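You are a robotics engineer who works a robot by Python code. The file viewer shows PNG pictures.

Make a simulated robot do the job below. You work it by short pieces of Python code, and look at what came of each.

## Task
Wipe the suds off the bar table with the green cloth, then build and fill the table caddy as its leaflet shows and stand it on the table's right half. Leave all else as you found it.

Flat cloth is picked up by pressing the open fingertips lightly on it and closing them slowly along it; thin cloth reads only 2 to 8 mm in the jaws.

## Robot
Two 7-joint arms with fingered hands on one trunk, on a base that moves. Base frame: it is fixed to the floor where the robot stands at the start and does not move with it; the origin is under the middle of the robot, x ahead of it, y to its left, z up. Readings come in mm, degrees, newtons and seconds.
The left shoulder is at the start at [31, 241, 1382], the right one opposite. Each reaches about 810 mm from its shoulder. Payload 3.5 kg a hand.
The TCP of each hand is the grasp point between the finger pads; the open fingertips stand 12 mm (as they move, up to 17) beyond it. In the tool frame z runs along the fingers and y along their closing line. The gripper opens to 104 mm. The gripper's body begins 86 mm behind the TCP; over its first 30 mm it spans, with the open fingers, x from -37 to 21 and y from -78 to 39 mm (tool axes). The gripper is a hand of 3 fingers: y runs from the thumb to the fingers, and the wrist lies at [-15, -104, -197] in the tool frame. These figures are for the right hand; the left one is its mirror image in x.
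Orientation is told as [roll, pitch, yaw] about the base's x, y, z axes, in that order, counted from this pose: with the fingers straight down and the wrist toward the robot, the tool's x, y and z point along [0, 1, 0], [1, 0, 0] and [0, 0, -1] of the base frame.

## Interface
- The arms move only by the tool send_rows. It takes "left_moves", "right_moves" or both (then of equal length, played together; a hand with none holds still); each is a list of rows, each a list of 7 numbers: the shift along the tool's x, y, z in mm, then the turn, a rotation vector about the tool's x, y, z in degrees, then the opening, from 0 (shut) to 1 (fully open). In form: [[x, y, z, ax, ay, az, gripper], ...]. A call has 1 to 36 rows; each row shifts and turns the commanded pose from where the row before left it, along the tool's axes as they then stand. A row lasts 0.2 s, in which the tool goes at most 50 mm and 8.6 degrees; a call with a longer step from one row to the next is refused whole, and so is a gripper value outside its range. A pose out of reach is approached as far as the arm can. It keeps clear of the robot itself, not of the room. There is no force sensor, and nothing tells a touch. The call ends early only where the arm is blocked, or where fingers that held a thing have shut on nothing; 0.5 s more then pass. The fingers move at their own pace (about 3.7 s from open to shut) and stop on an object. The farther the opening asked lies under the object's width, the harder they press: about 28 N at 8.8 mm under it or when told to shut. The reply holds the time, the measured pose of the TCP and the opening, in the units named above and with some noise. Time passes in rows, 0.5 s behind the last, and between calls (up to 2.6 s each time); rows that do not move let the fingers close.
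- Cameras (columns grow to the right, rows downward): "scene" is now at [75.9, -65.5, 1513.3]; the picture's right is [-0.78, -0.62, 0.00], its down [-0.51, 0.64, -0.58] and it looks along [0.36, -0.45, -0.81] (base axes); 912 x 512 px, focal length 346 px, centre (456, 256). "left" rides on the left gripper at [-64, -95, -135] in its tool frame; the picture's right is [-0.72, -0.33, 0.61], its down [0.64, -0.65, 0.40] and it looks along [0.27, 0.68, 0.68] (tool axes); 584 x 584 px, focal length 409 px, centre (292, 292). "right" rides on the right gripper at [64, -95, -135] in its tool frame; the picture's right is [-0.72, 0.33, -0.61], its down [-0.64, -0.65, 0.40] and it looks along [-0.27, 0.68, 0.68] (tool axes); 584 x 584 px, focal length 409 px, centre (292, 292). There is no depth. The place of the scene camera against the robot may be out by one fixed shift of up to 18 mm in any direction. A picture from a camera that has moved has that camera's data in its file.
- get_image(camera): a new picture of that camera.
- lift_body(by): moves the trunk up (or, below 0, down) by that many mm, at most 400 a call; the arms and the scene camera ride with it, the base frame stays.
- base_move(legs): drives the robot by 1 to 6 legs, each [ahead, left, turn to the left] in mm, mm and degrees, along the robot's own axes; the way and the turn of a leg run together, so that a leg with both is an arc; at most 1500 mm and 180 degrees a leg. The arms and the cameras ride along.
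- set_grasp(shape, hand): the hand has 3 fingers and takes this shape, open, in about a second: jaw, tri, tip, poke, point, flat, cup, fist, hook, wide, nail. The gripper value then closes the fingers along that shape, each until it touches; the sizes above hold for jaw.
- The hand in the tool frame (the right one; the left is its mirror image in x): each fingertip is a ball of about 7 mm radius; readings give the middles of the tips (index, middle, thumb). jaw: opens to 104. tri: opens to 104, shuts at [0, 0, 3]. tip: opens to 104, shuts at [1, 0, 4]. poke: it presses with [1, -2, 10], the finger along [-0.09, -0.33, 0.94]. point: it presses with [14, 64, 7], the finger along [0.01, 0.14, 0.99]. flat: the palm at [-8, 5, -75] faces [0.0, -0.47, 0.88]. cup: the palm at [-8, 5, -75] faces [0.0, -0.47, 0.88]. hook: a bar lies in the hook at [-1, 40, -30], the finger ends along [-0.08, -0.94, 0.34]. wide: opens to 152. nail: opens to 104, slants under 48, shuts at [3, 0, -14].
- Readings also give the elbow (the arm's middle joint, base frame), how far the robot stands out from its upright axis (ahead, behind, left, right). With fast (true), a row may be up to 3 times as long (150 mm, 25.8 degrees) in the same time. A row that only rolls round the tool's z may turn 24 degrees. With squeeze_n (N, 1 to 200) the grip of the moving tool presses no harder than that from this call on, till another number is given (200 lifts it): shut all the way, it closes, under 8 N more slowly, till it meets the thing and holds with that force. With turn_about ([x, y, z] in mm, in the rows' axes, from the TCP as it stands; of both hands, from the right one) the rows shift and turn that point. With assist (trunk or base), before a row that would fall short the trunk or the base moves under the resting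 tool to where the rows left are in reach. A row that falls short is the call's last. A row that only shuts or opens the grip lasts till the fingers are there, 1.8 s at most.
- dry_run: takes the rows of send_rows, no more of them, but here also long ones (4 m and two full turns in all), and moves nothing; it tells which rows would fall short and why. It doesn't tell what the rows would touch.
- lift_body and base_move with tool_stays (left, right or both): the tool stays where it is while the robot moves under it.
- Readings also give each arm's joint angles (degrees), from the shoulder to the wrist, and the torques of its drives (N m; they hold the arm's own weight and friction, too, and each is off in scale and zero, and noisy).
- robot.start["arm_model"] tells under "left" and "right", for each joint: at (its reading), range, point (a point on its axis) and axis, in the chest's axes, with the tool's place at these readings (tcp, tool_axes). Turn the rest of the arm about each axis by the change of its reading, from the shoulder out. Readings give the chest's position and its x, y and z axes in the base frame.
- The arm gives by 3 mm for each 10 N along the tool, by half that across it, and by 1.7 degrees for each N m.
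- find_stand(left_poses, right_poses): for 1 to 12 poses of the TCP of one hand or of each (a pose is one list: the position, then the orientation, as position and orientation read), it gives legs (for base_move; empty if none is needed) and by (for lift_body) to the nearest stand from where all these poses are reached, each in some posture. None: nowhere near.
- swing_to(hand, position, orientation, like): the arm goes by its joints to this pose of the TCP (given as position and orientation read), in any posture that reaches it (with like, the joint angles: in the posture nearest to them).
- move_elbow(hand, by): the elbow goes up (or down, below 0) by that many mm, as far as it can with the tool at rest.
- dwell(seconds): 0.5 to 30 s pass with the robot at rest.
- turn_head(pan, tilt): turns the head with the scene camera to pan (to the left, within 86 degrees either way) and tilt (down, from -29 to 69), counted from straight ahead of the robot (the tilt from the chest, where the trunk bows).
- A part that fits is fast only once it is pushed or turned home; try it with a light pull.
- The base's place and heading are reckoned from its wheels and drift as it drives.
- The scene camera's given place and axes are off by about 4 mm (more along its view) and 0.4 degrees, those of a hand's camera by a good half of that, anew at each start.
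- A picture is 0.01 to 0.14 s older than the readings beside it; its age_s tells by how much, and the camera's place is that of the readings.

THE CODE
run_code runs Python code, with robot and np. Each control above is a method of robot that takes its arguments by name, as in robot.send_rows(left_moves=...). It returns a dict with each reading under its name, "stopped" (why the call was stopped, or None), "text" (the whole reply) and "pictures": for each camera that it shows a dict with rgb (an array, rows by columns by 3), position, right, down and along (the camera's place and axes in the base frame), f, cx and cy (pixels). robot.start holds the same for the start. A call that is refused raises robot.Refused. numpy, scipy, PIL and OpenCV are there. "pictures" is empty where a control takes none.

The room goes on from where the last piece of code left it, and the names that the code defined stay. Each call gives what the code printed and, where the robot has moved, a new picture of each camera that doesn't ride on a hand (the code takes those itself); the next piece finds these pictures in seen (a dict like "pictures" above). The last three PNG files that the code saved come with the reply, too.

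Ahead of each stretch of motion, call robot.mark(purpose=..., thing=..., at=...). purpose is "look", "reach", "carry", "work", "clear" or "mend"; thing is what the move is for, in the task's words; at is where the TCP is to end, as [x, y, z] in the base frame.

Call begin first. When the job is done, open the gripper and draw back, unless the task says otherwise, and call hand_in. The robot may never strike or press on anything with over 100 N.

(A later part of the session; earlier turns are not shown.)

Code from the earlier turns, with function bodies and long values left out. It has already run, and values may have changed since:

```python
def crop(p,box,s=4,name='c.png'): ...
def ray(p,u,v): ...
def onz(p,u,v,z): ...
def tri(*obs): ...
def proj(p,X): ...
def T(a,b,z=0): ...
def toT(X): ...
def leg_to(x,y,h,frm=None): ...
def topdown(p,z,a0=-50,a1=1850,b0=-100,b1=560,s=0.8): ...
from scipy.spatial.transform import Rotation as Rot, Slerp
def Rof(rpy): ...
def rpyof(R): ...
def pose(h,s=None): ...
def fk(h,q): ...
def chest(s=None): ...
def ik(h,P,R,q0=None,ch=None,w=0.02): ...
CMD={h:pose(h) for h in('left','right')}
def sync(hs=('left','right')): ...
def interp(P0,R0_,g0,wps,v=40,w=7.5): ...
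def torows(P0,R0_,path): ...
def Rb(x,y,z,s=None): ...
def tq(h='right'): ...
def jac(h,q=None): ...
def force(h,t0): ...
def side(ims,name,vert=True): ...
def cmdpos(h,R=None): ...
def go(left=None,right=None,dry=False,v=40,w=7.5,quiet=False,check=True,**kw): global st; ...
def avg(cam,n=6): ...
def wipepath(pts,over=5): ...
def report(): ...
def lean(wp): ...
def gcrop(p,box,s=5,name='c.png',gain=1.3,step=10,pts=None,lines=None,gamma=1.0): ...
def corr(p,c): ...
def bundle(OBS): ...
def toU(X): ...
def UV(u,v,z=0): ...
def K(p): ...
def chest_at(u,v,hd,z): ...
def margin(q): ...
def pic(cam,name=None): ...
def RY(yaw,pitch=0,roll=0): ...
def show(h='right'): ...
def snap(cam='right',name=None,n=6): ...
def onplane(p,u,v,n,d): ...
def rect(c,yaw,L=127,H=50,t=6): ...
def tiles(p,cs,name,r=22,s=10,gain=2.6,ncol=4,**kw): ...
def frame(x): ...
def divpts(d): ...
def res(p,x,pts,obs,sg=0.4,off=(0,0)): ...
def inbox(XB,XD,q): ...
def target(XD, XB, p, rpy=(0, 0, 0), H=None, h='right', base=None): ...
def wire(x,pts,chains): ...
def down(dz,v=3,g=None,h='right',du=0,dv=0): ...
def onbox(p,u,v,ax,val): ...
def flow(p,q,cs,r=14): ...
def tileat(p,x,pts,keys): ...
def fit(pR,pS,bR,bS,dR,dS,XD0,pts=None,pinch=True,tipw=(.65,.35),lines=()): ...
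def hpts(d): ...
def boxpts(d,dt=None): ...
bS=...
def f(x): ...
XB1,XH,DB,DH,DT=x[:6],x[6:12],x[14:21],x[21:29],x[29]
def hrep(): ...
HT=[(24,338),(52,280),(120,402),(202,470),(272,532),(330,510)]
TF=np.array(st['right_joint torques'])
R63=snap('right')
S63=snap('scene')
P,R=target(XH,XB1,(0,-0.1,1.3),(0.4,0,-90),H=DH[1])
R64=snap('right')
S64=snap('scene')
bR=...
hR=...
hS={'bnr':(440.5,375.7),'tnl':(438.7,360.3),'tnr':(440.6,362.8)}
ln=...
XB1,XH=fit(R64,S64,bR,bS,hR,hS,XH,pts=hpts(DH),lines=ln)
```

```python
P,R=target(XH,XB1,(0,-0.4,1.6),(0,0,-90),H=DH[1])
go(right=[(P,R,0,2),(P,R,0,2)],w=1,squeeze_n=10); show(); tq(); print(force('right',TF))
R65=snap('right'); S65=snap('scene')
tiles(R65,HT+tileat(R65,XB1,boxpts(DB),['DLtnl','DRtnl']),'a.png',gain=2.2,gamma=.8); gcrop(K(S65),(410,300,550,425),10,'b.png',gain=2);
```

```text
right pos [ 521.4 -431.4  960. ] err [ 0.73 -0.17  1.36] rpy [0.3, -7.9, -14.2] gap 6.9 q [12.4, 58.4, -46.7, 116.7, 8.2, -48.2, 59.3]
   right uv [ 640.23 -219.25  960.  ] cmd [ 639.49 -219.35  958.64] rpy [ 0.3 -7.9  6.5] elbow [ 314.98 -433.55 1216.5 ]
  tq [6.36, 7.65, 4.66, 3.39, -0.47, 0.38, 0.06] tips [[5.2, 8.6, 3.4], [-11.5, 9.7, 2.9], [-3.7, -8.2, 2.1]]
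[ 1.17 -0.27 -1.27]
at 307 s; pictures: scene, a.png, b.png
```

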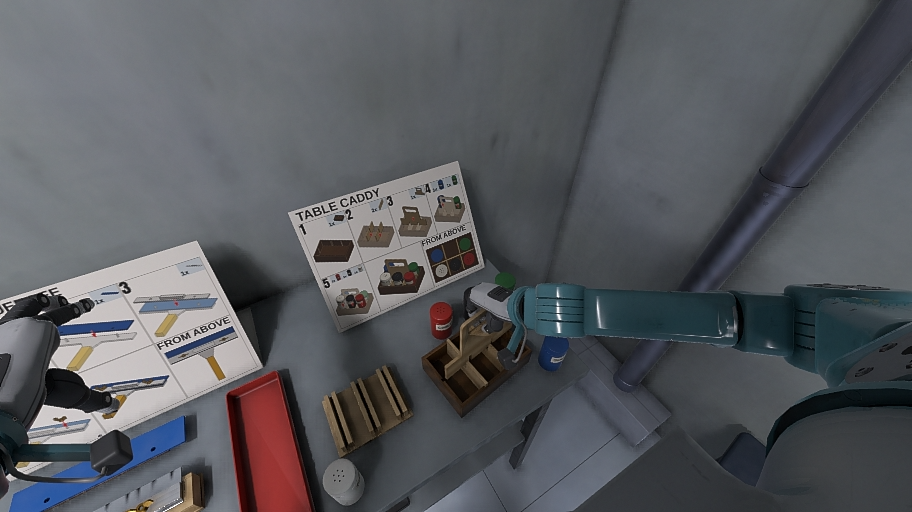

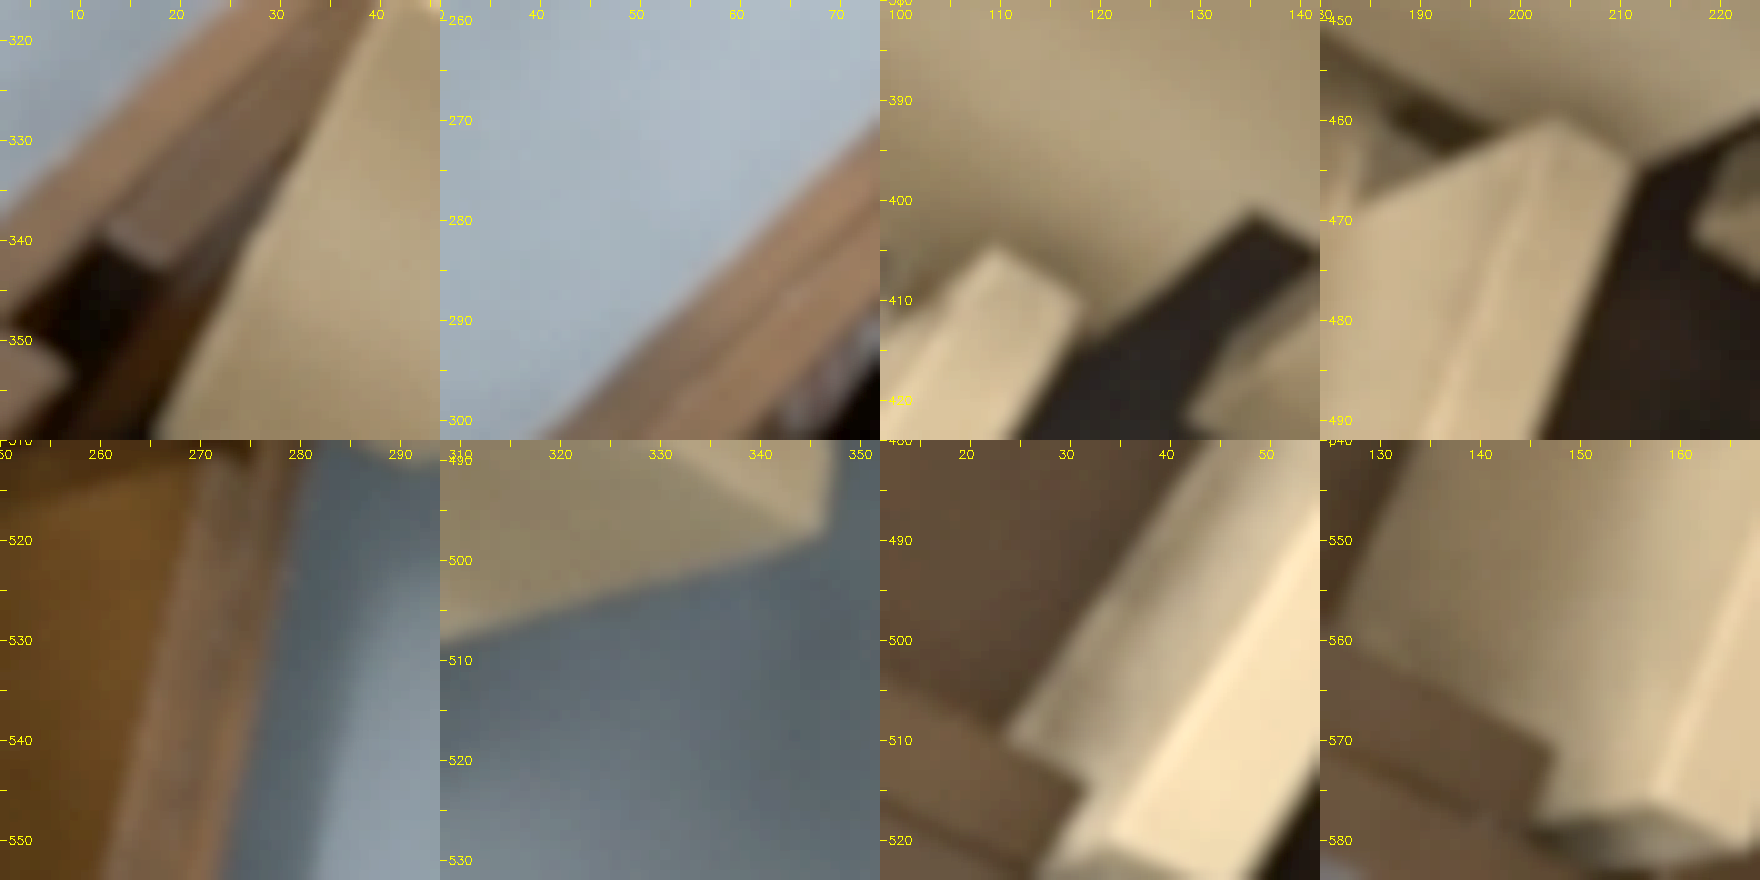

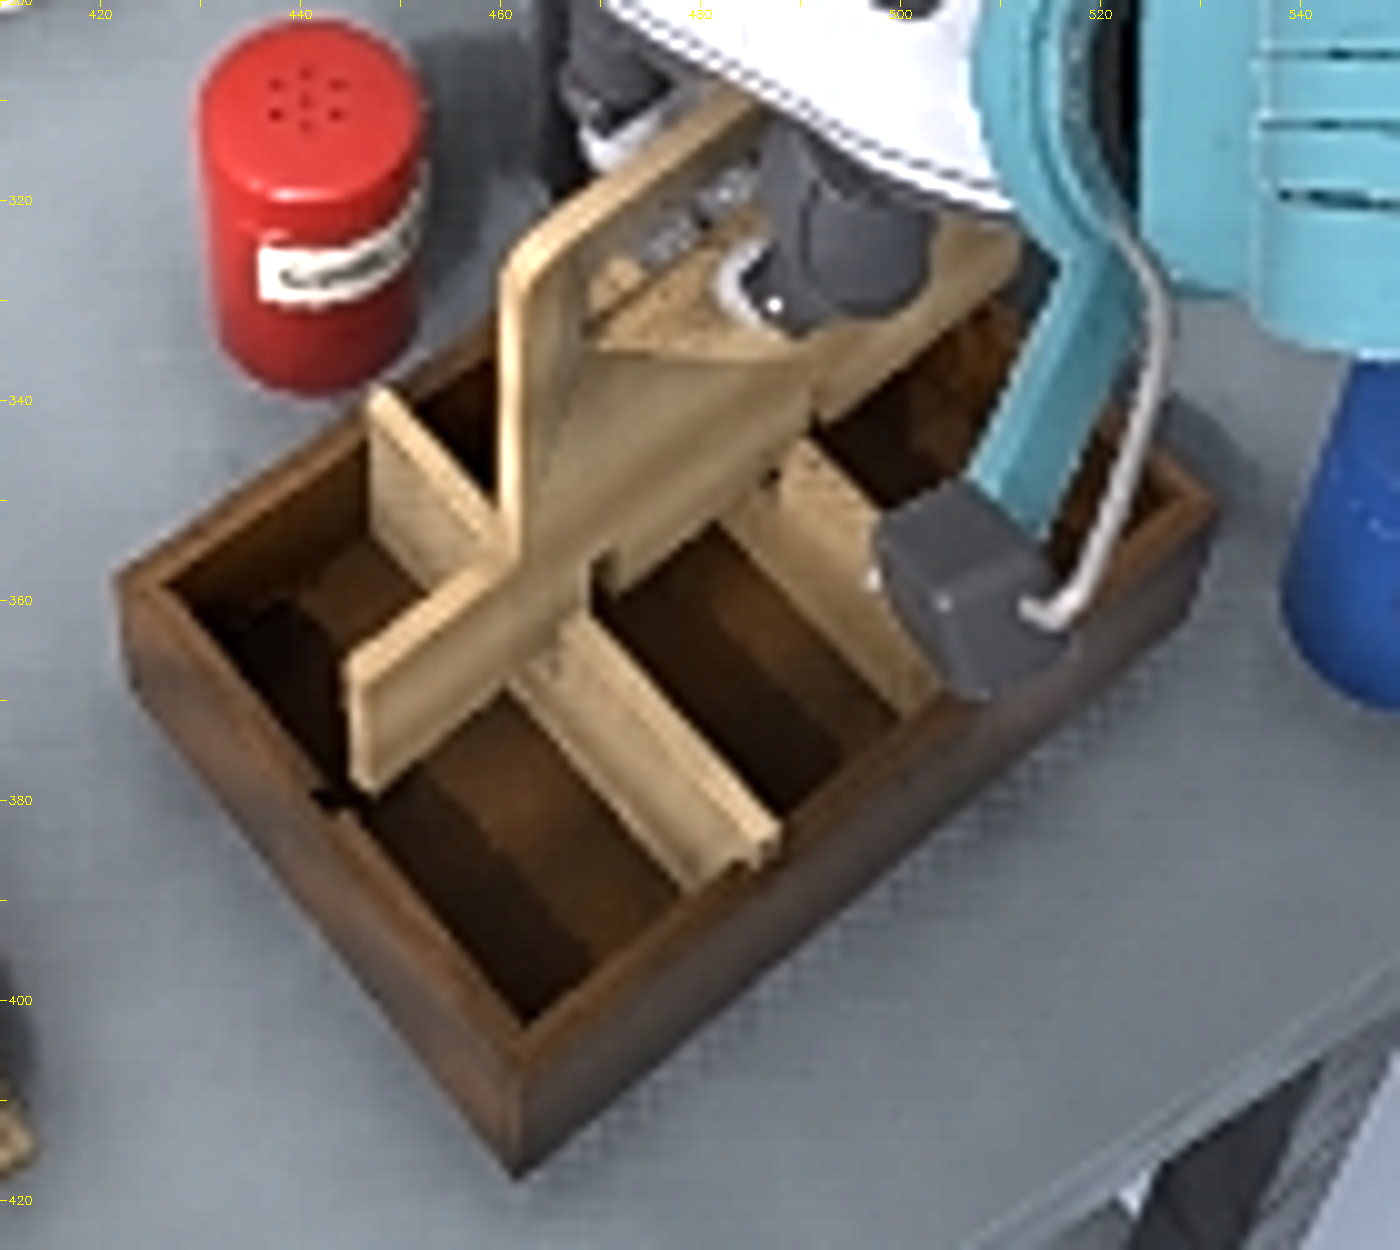

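```python
tiles(R65,[(22,352),(52,306),(125,412),(208,462),(280,505),(335,490),(40,535),(160,562)],'a.png',gain=2.2,gamma=.8); gcrop(K(R65),(0,150,440,584),2.5,'b.png',gain=2.4,gamma=.8);
```

```text
at 307 s; pictures: a.png, b.png
```

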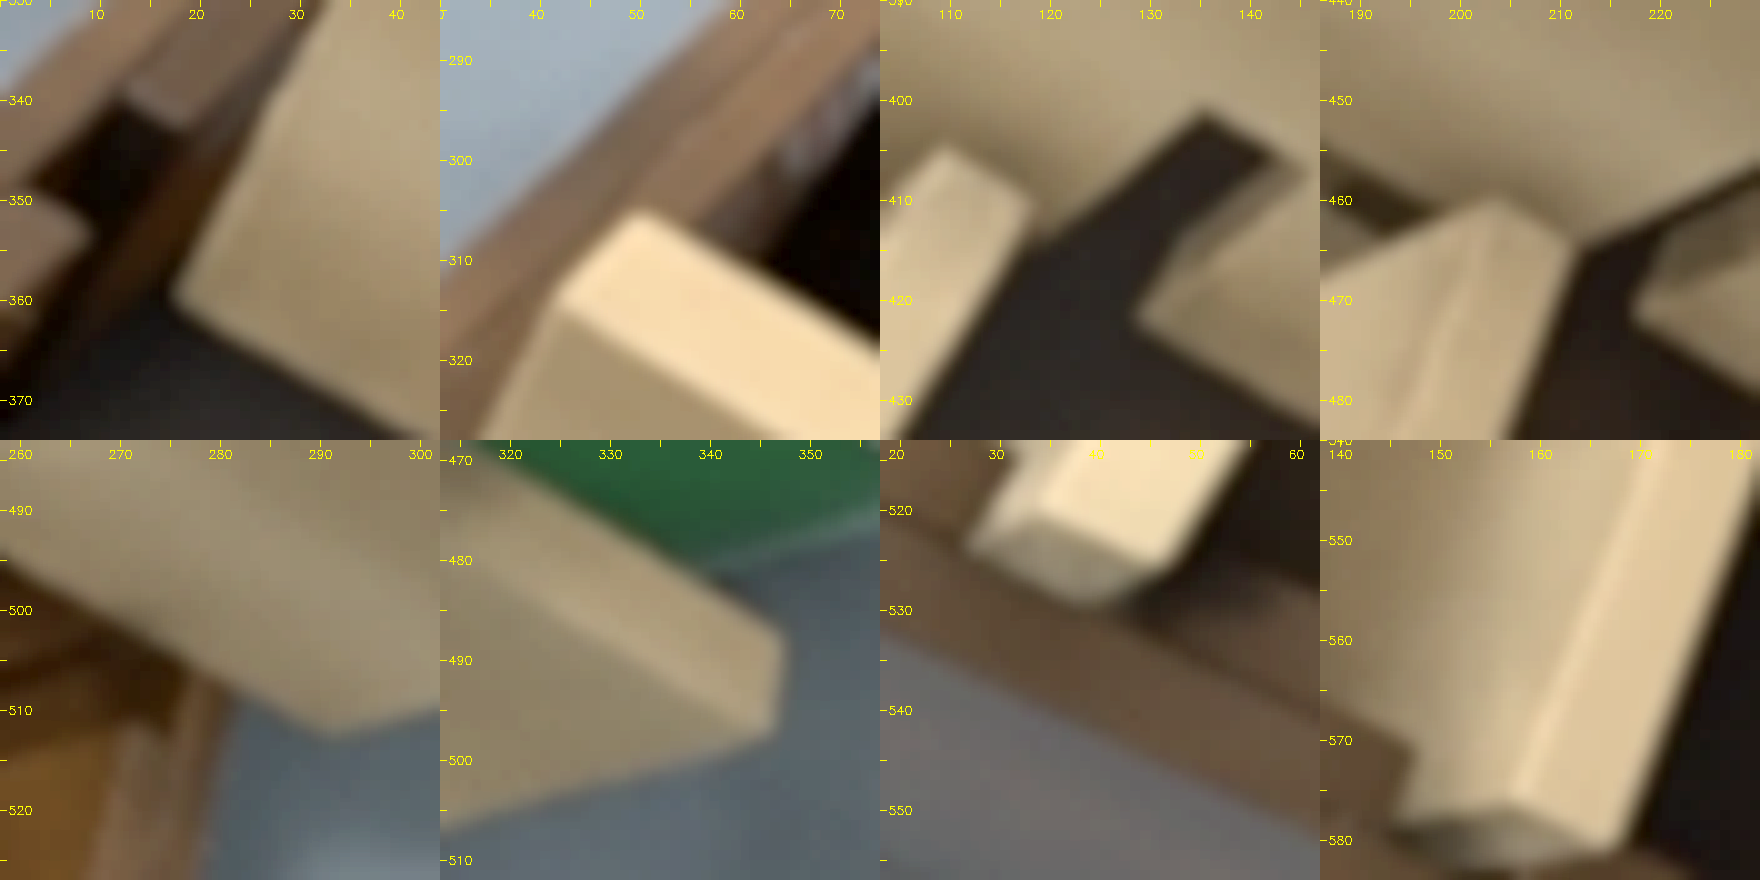

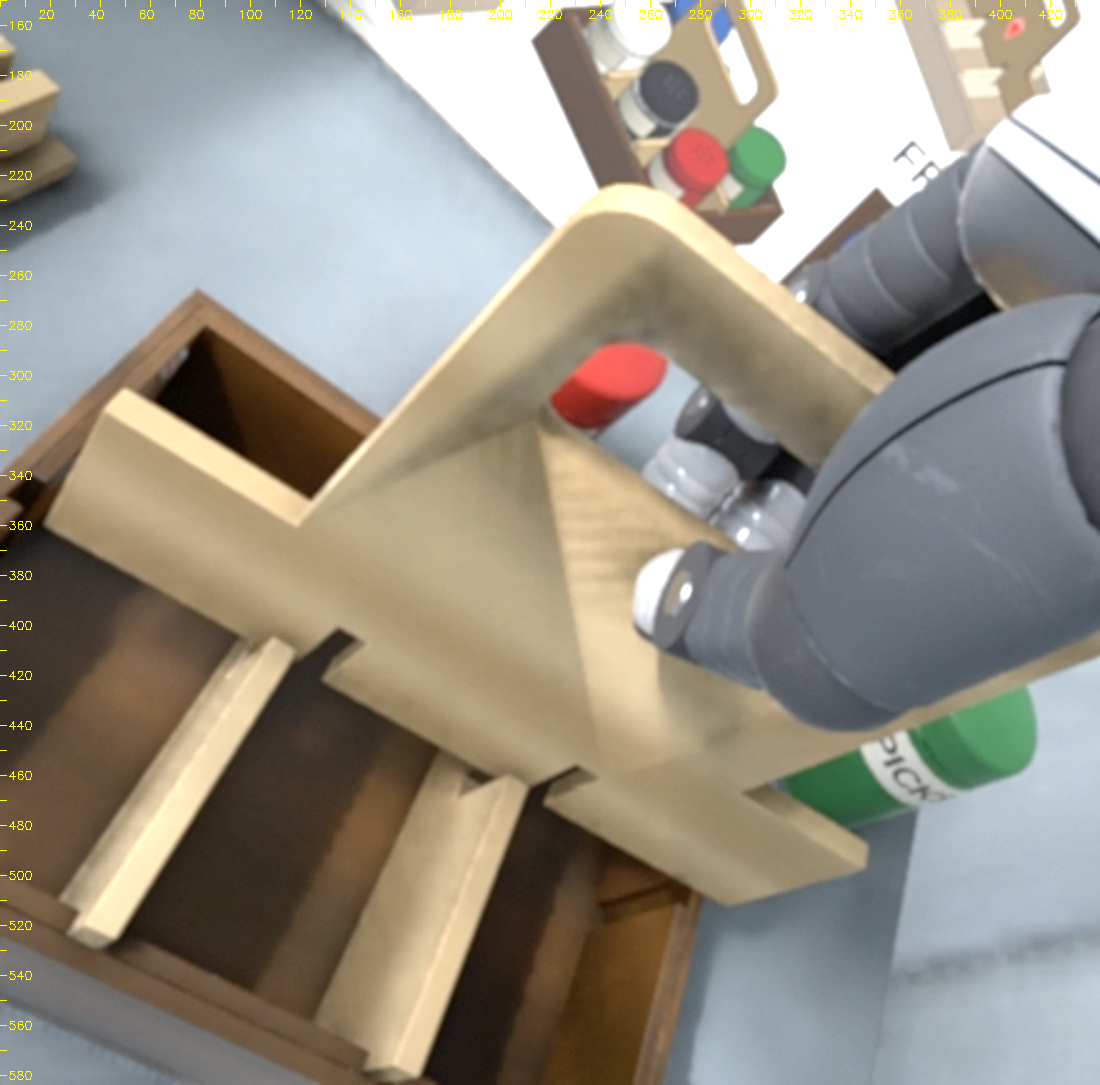

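```python
bS={'FLo':(420.7,357.7),'NLo':(461.4,406.3),'NRo':(532.3,349.7),'NLb':(461.7,418.3),'NLi':(462.5,402.5),'NRi':(527.3,349.3),'FLi':(426,358.5)}
bR={'Lno':(3,348.7),'Lni':(9.7,353),'Lfo':(12,339),'Lfi':(18.3,343.5),'FLo':(78.8,265.3),'DLsnr':(118.7,409.7),'DLsnl':(109.3,403.7),'DLtnl':(33.7,520.3),'DLtnr':(46,526.5),'DRsnl':(203,459.3),'DRsnr':(212,464.3),'DRtnl':(157,576.3),'DRtnr':(167.7,581.7),'Rni':(270.5,511),'Rno':(274.8,513.5)}
hR={'bnr':(16.5,360.3),'tnl':(50.3,304.4),'tnr':(41.3,314),'a1r':(135.4,400.3),'b0r':(127.8,422),'b1r':(146.3,407),'d0r':(216.6,471.7),'bfr':(291.2,513.5),'tfr':(346,497.7),'tfl':(347.8,487.7)}
hS={'bnr':(446.5,379.7),'tnl':(444.2,366),'tnr':(446.3,368.3)}
XB1,XH=fit(R65,S65,bR,bS,hR,hS,XH,pts=hpts(DH),tipw=(.5,.5)); hrep()
```

```text
rms 1.58 max 4.8 box [ 640.69 -216.43  854.27   -0.11   -0.33    8.99] part [ 641.13 -223.09  907.78    1.29   -2.06  -79.99] off [-0.77 -1.25] [1.89]
[array([-1.08, 83.88, -0.86]), array([ 0.03, 22.28,  1.23]), array([  1.14, -39.22,   3.32]), array([   2.25, -100.82,    5.41]), array([ -1.16,  -5.07, 103.47])]
at 307 s; pictures: none, as the robot has not moved
```

```python
robot.mark(purpose='mend',thing='caddy handle',at=UV(640,-214,958).tolist())
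XB=XB1.copy()
P,R=target(XH,XB1,(0,-0.3,0.8),(0.6,-1.7,-90),H=DH[1])
go(right=[(P,R,0,1.5)],w=1); show(); tq(); print(force('right',TF))
R66=snap('right'); S66=snap('scene')
HT=[(22,352),(52,306),(125,412),(208,462),(280,505),(335,490),(50,530),(170,562)]
tiles(R66,HT,'a.png',gain=2.2,gamma=.8); gcrop(K(S66),(410,300,550,425),10,'b.png',gain=2);
```

```text
right pos [ 524.  -425.1  959. ] err [ 1.61 -1.44  1.82] rpy [0.4, -7.7, -15.2] gap 4.5 q [12.4, 56.9, -46.8, 117.0, 7.5, -50.2, 59.8]
   right uv [ 640.43 -212.44  959.  ] cmd [ 638.42 -211.66  957.18] rpy [ 0.4 -7.7  5.5] elbow [ 315.85 -430.76 1209.6 ]
  tq [5.58, 6.12, 4.41, 3.28, -0.52, 0.34, 0.1] tips [[5.8, 6.9, 3.5], [-12.0, 6.6, 3.5], [-1.3, -7.7, 2.2]]
[-0.13 -0.35  0.89]
at 309 s; pictures: scene, a.png, b.png
```

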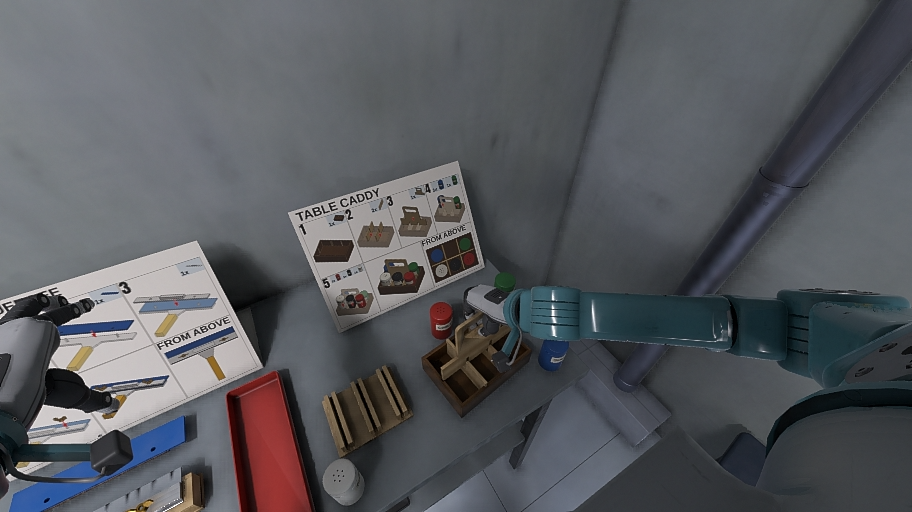

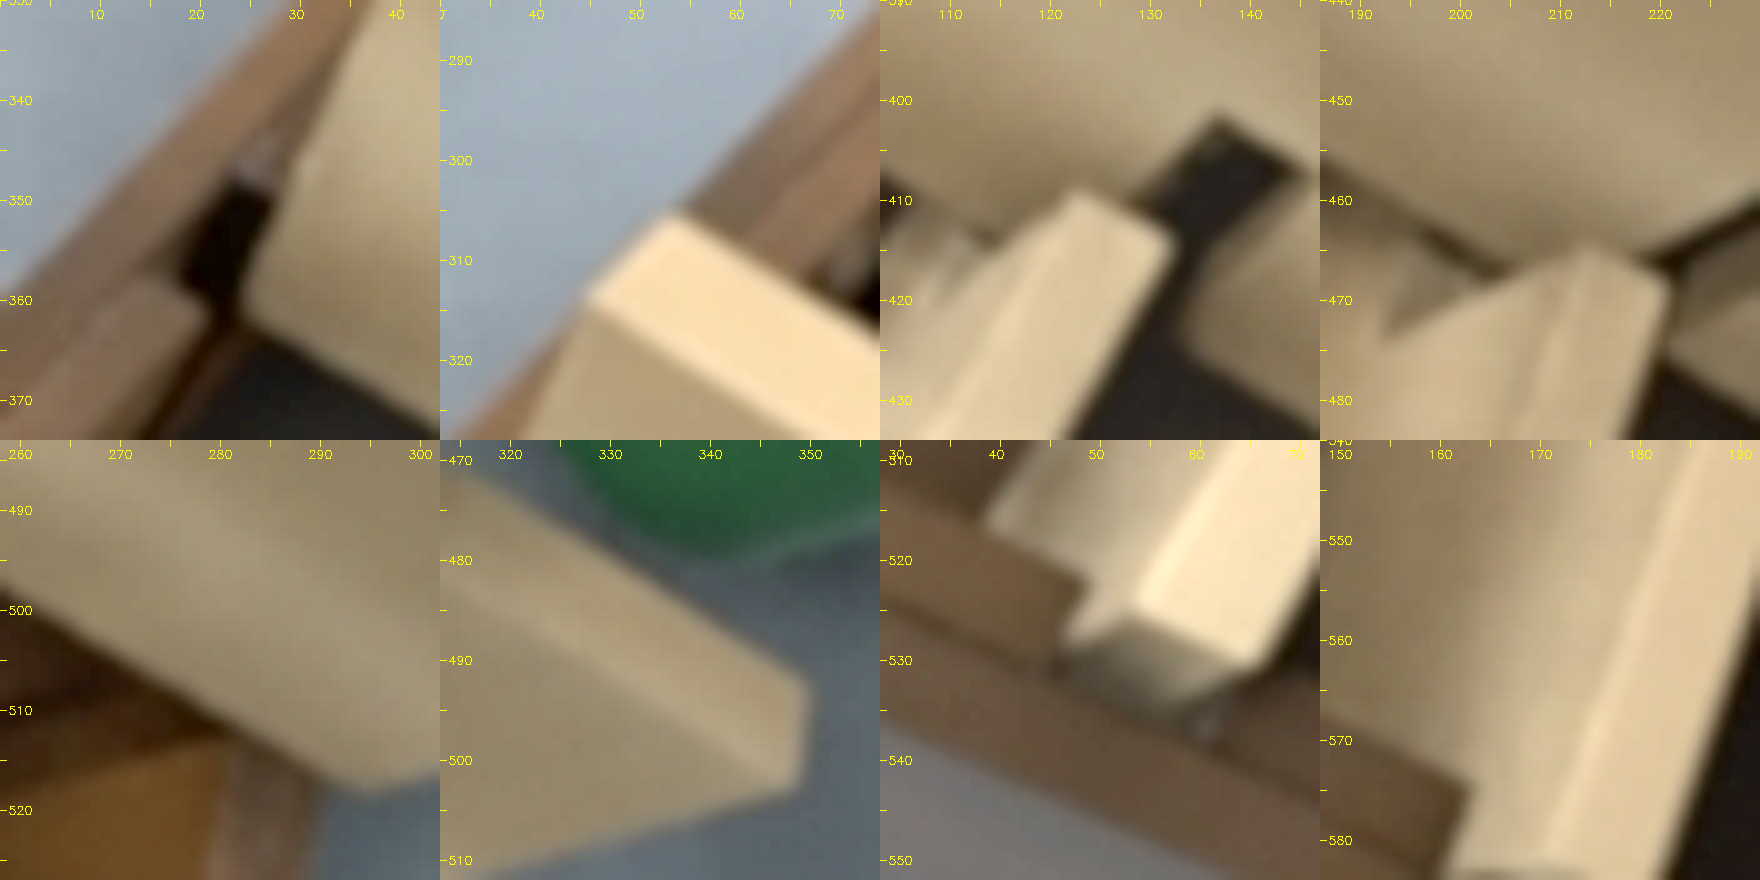

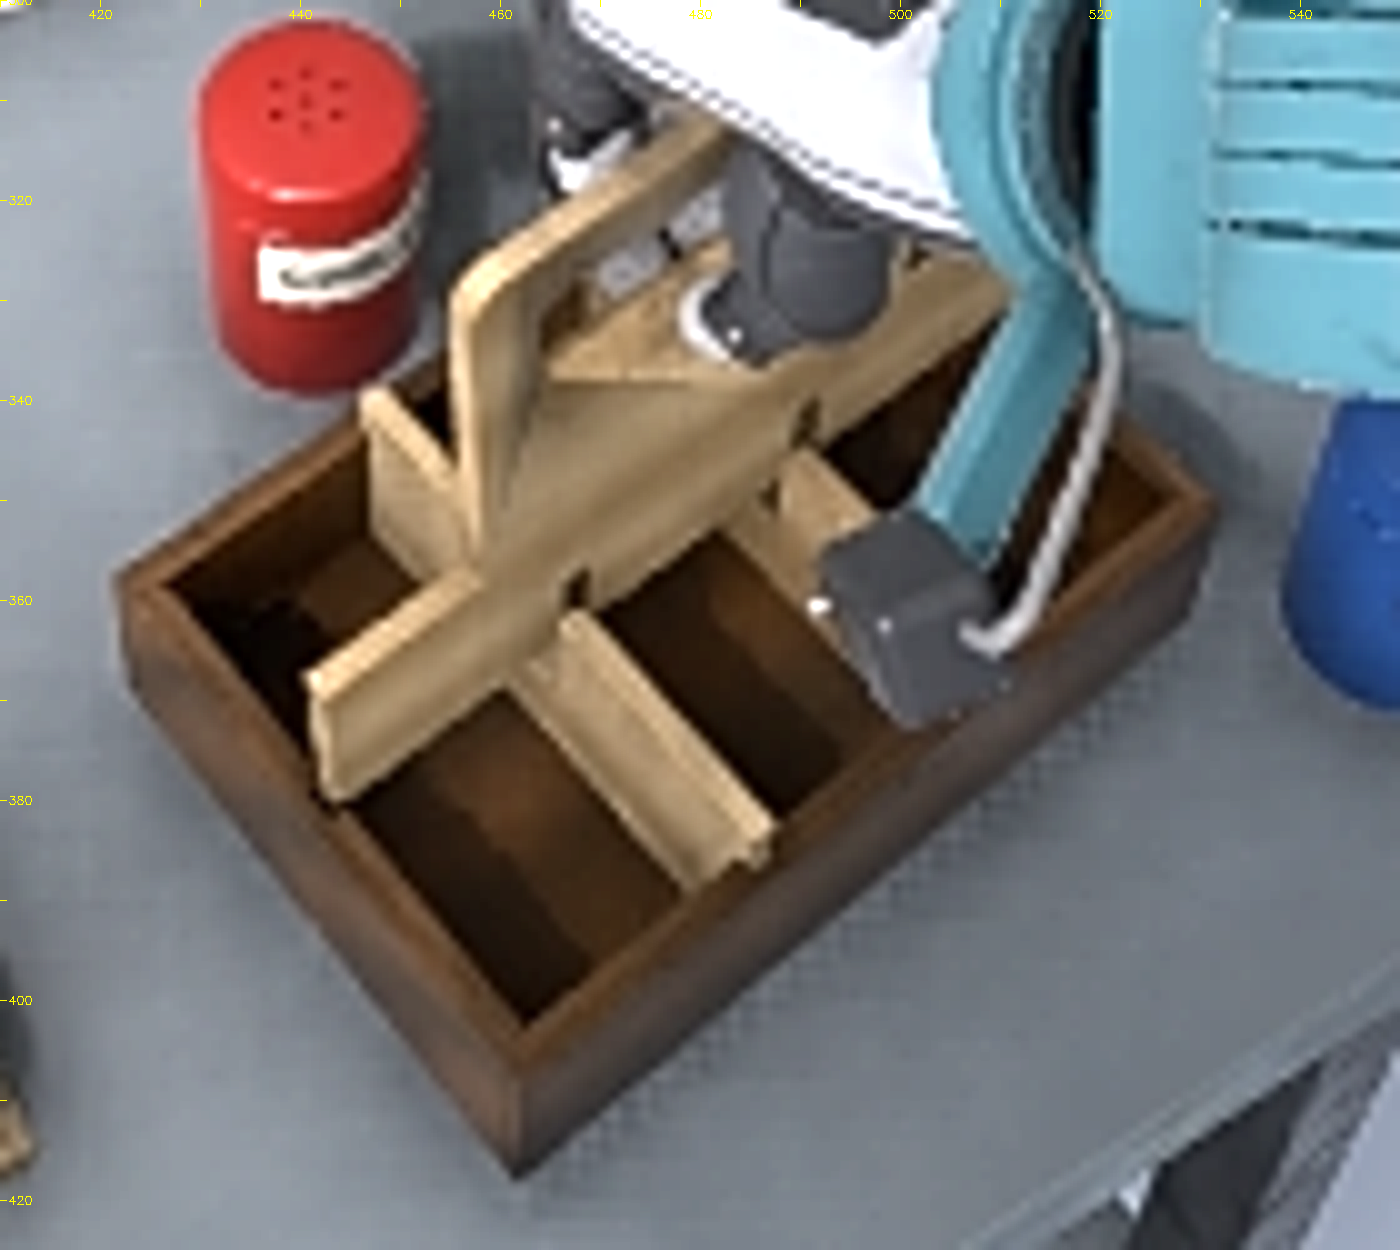

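```python
bR={'Lno':(15,357.3),'Lni':(21.5,361.5),'Lfo':(23,347.3),'DLsnr':(133,414),'DLsnl':(123,408),'DLtnl':(53,524.7),'DLtnr':(65.7,531),'DRsnl':(212.3,463.7),'DRsnr':(221.5,468.4),'Rni':(282,512)}
hR={'bnr':(23.3,361.7),'tnl':(53.2,304.6),'tnr':(44,314),'a1r':(136.8,400.8),'b0r':(132.3,425),'b1r':(147.5,407.7),'d0r':(219.7,475),'bfr':(295,519),'tfr':(348.5,503),'tfl':(350.3,492.7)}
hS={'bnr':(443.6,380.7),'tnl':(440,368),'tnr':(442.2,370.3)}
XB1,XH=fit(R66,S66,bR,bS,hR,hS,XH,pts=hpts(DH),tipw=(.6,.4),lines=[((288.5,527),1,-DB[1]-DB[2]-DB[3]),((278,527),1,-DB[1]),((0,360),1,DB[1]+DB[2]+DB[3])]); hrep()
```

```text
rms 1.57 max 6.6 box [ 642.17 -216.25  853.69   -0.37    0.4     8.73] part [ 641.11 -216.54  905.05    1.17   -4.17  -83.04] off [-0.31 -0.7 ] [0.96]
[array([ 2.73, 88.29, -5.87]), array([ 0.8 , 26.81, -1.81]), array([ -1.12, -34.57,   2.25]), array([ -3.05, -96.05,   6.32]), array([ -2.7 ,   2.88, 101.23])]
at 309 s; pictures: none, as the robot has not moved
```

```python
P1,R1=target(XH,XB1,(0,-4.4,0.8),(0.8,-3.5,-90),H=DH[1]); P,R=target(XH,XB1,(0,0,0.4),(0.6,-2.3,-90),H=DH[1])
go(right=[(P1,R1,0,1.5),(P,R,0,1.5)],w=0.7); show(); tq(); print(force('right',TF))
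R67=snap('right'); S67=snap('scene')
tiles(R67,HT,'a.png',gain=2.2,gamma=.8); gcrop(K(S67),(410,300,550,425),10,'b.png',gain=2);
```

```text
right pos [ 523.5 -424.2  959.8] err [-0.72 -1.27  2.24] rpy [2.1, -6.6, -13.9] gap 4.5 q [13.7, 57.7, -47.3, 116.0, 11.6, -48.1, 57.7]
   right uv [ 639.65 -211.77  959.8 ] cmd [ 639.87 -210.33  957.56] rpy [ 2.1 -6.6  6.8] elbow [ 320.53 -432.1  1215.6 ]
  tq [6.93, 6.07, 4.46, 3.44, -0.22, 0.57, 0.1] tips [[5.8, 6.9, 3.5], [-11.0, 8.7, 4.1], [-0.1, -8.0, 2.1]]
[-0.36 -1.37  0.46]
at 310 s; pictures: scene, a.png, b.png
```

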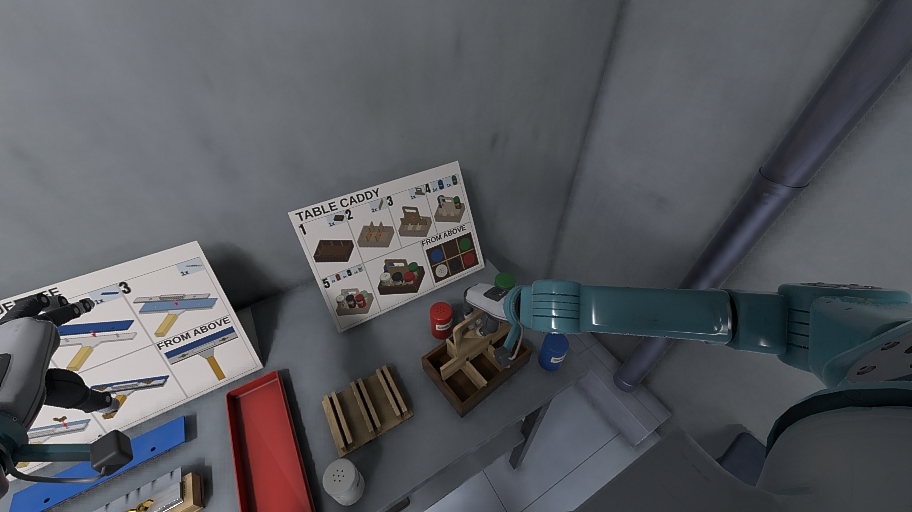

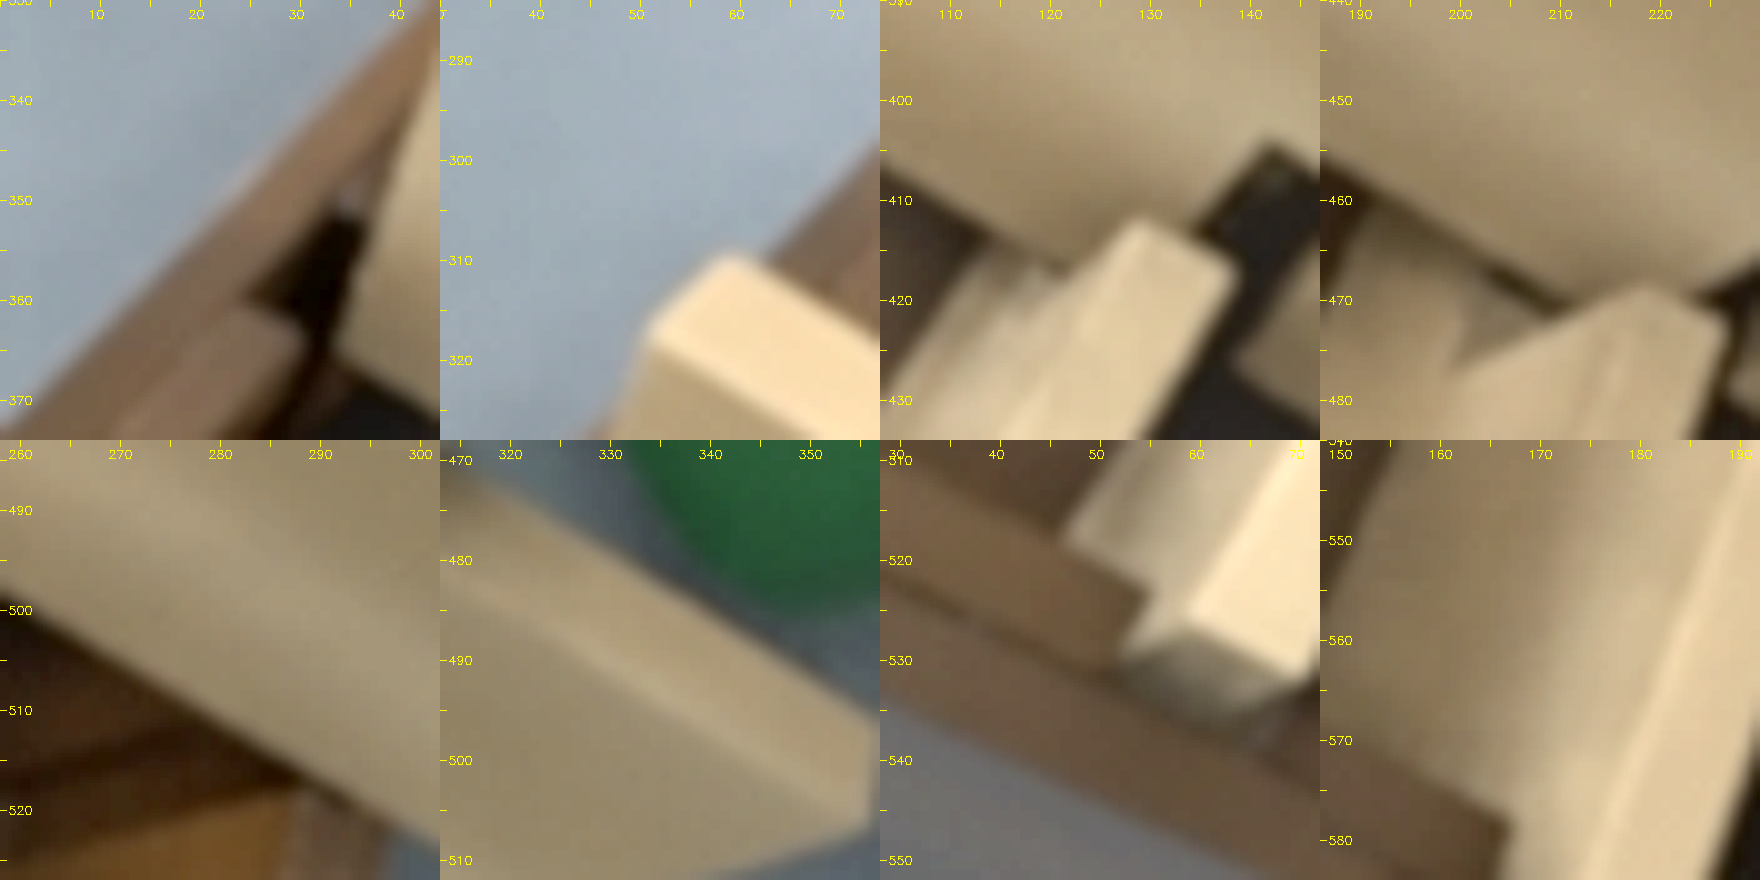

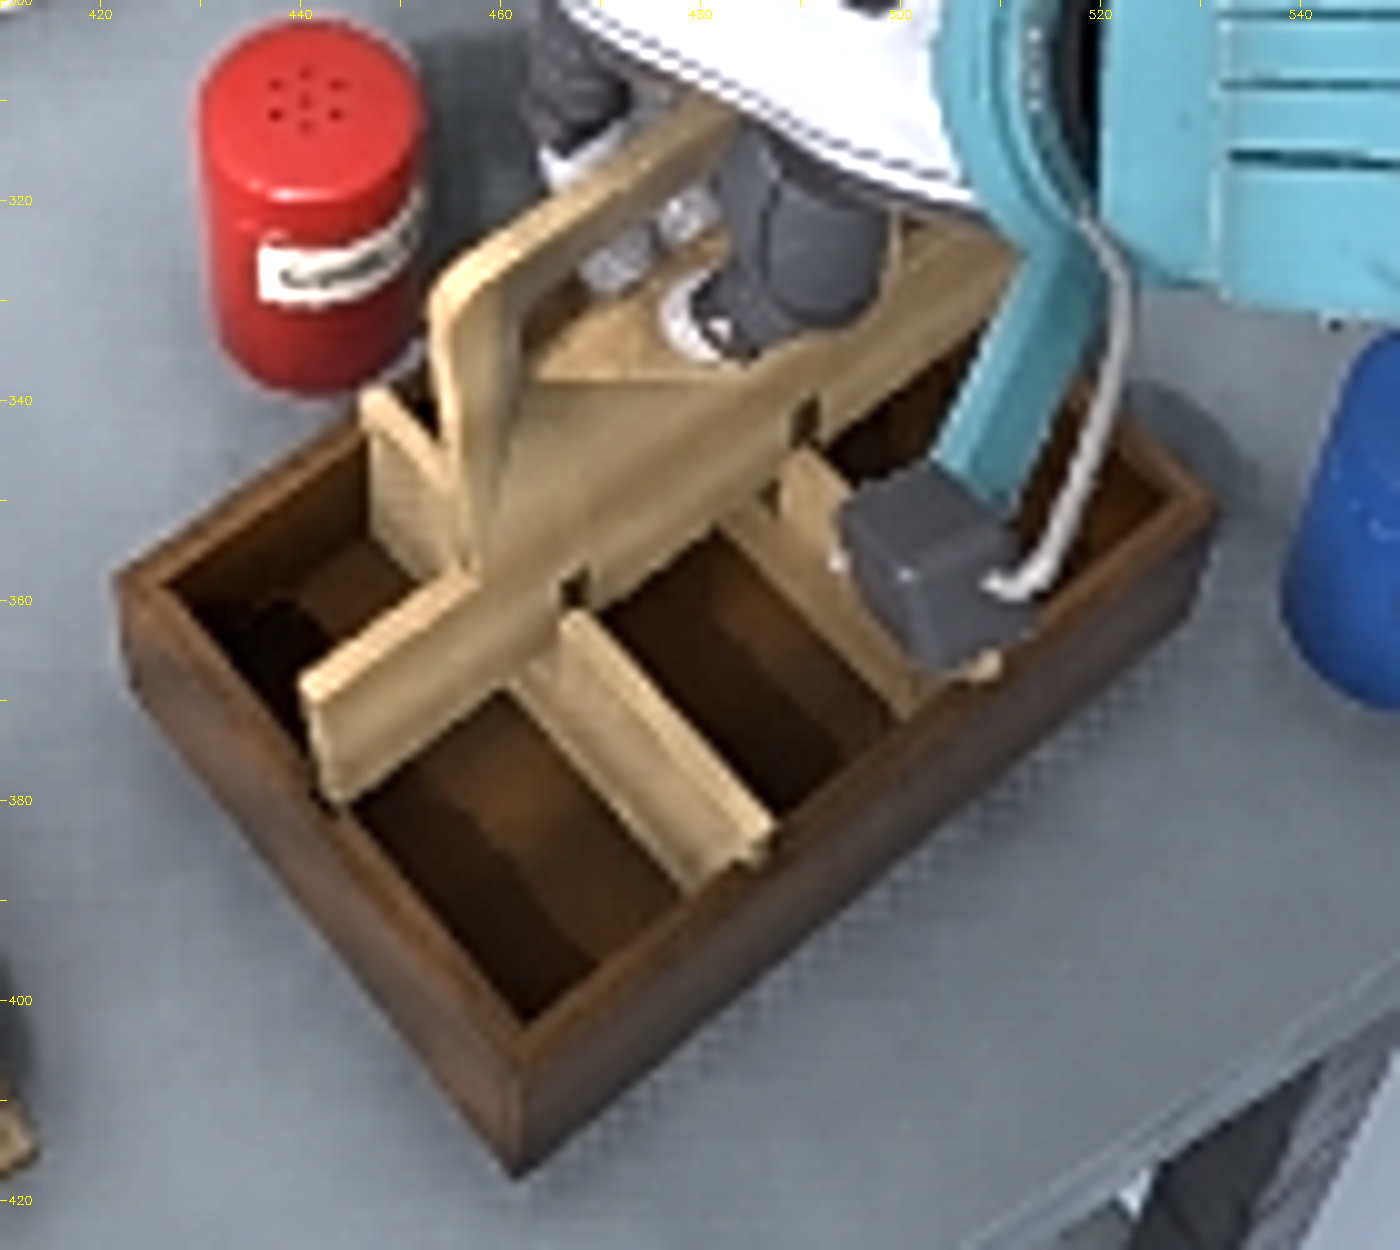

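```python
def yawby(deg,dP=(0,0,0),h='right'):
    P,R=CMD[h]; cb,Rb_=frame(XB1); return P+Rb_@np.array(dP,float),Rot.from_euler('z',deg,degrees=True).as_matrix()@R
P,R=yawby(3,(-0.5,0,0))
go(right=[(P,R,0,1.5)],w=0.8); show(); tq(); print(force('right',TF))
R68=snap('right'); S68=snap('scene')
HT=[(32,356),(60,312),(135,414),(220,464),(298,514),(345,495),(56,530),(172,562)]
tiles(R68,HT,'a.png',gain=2.2,gamma=.8); gcrop(K(S68),(410,300,550,425),10,'b.png',gain=2);
```

```text
right pos [ 523.7 -424.   960.1] err [-0.03 -1.17  2.54] rpy [1.8, -6.6, -11.1] gap 4.6 q [14.8, 58.7, -48.3, 115.5, 13.8, -45.5, 54.9]
   right uv [ 639.77 -211.51  960.1 ] cmd [ 639.38 -210.4   957.56] rpy [ 1.8 -6.6  9.6] elbow [ 323.51 -436.31 1222.  ]
  tq [6.55, 7.37, 4.55, 3.17, -0.23, 0.59, 0.02] tips [[5.8, 6.9, 3.5], [-11.2, 8.3, 2.7], [1.9, -8.1, 1.7]]
[-0.05 -1.1   0.04]
at 311 s; pictures: scene, a.png, b.png
```

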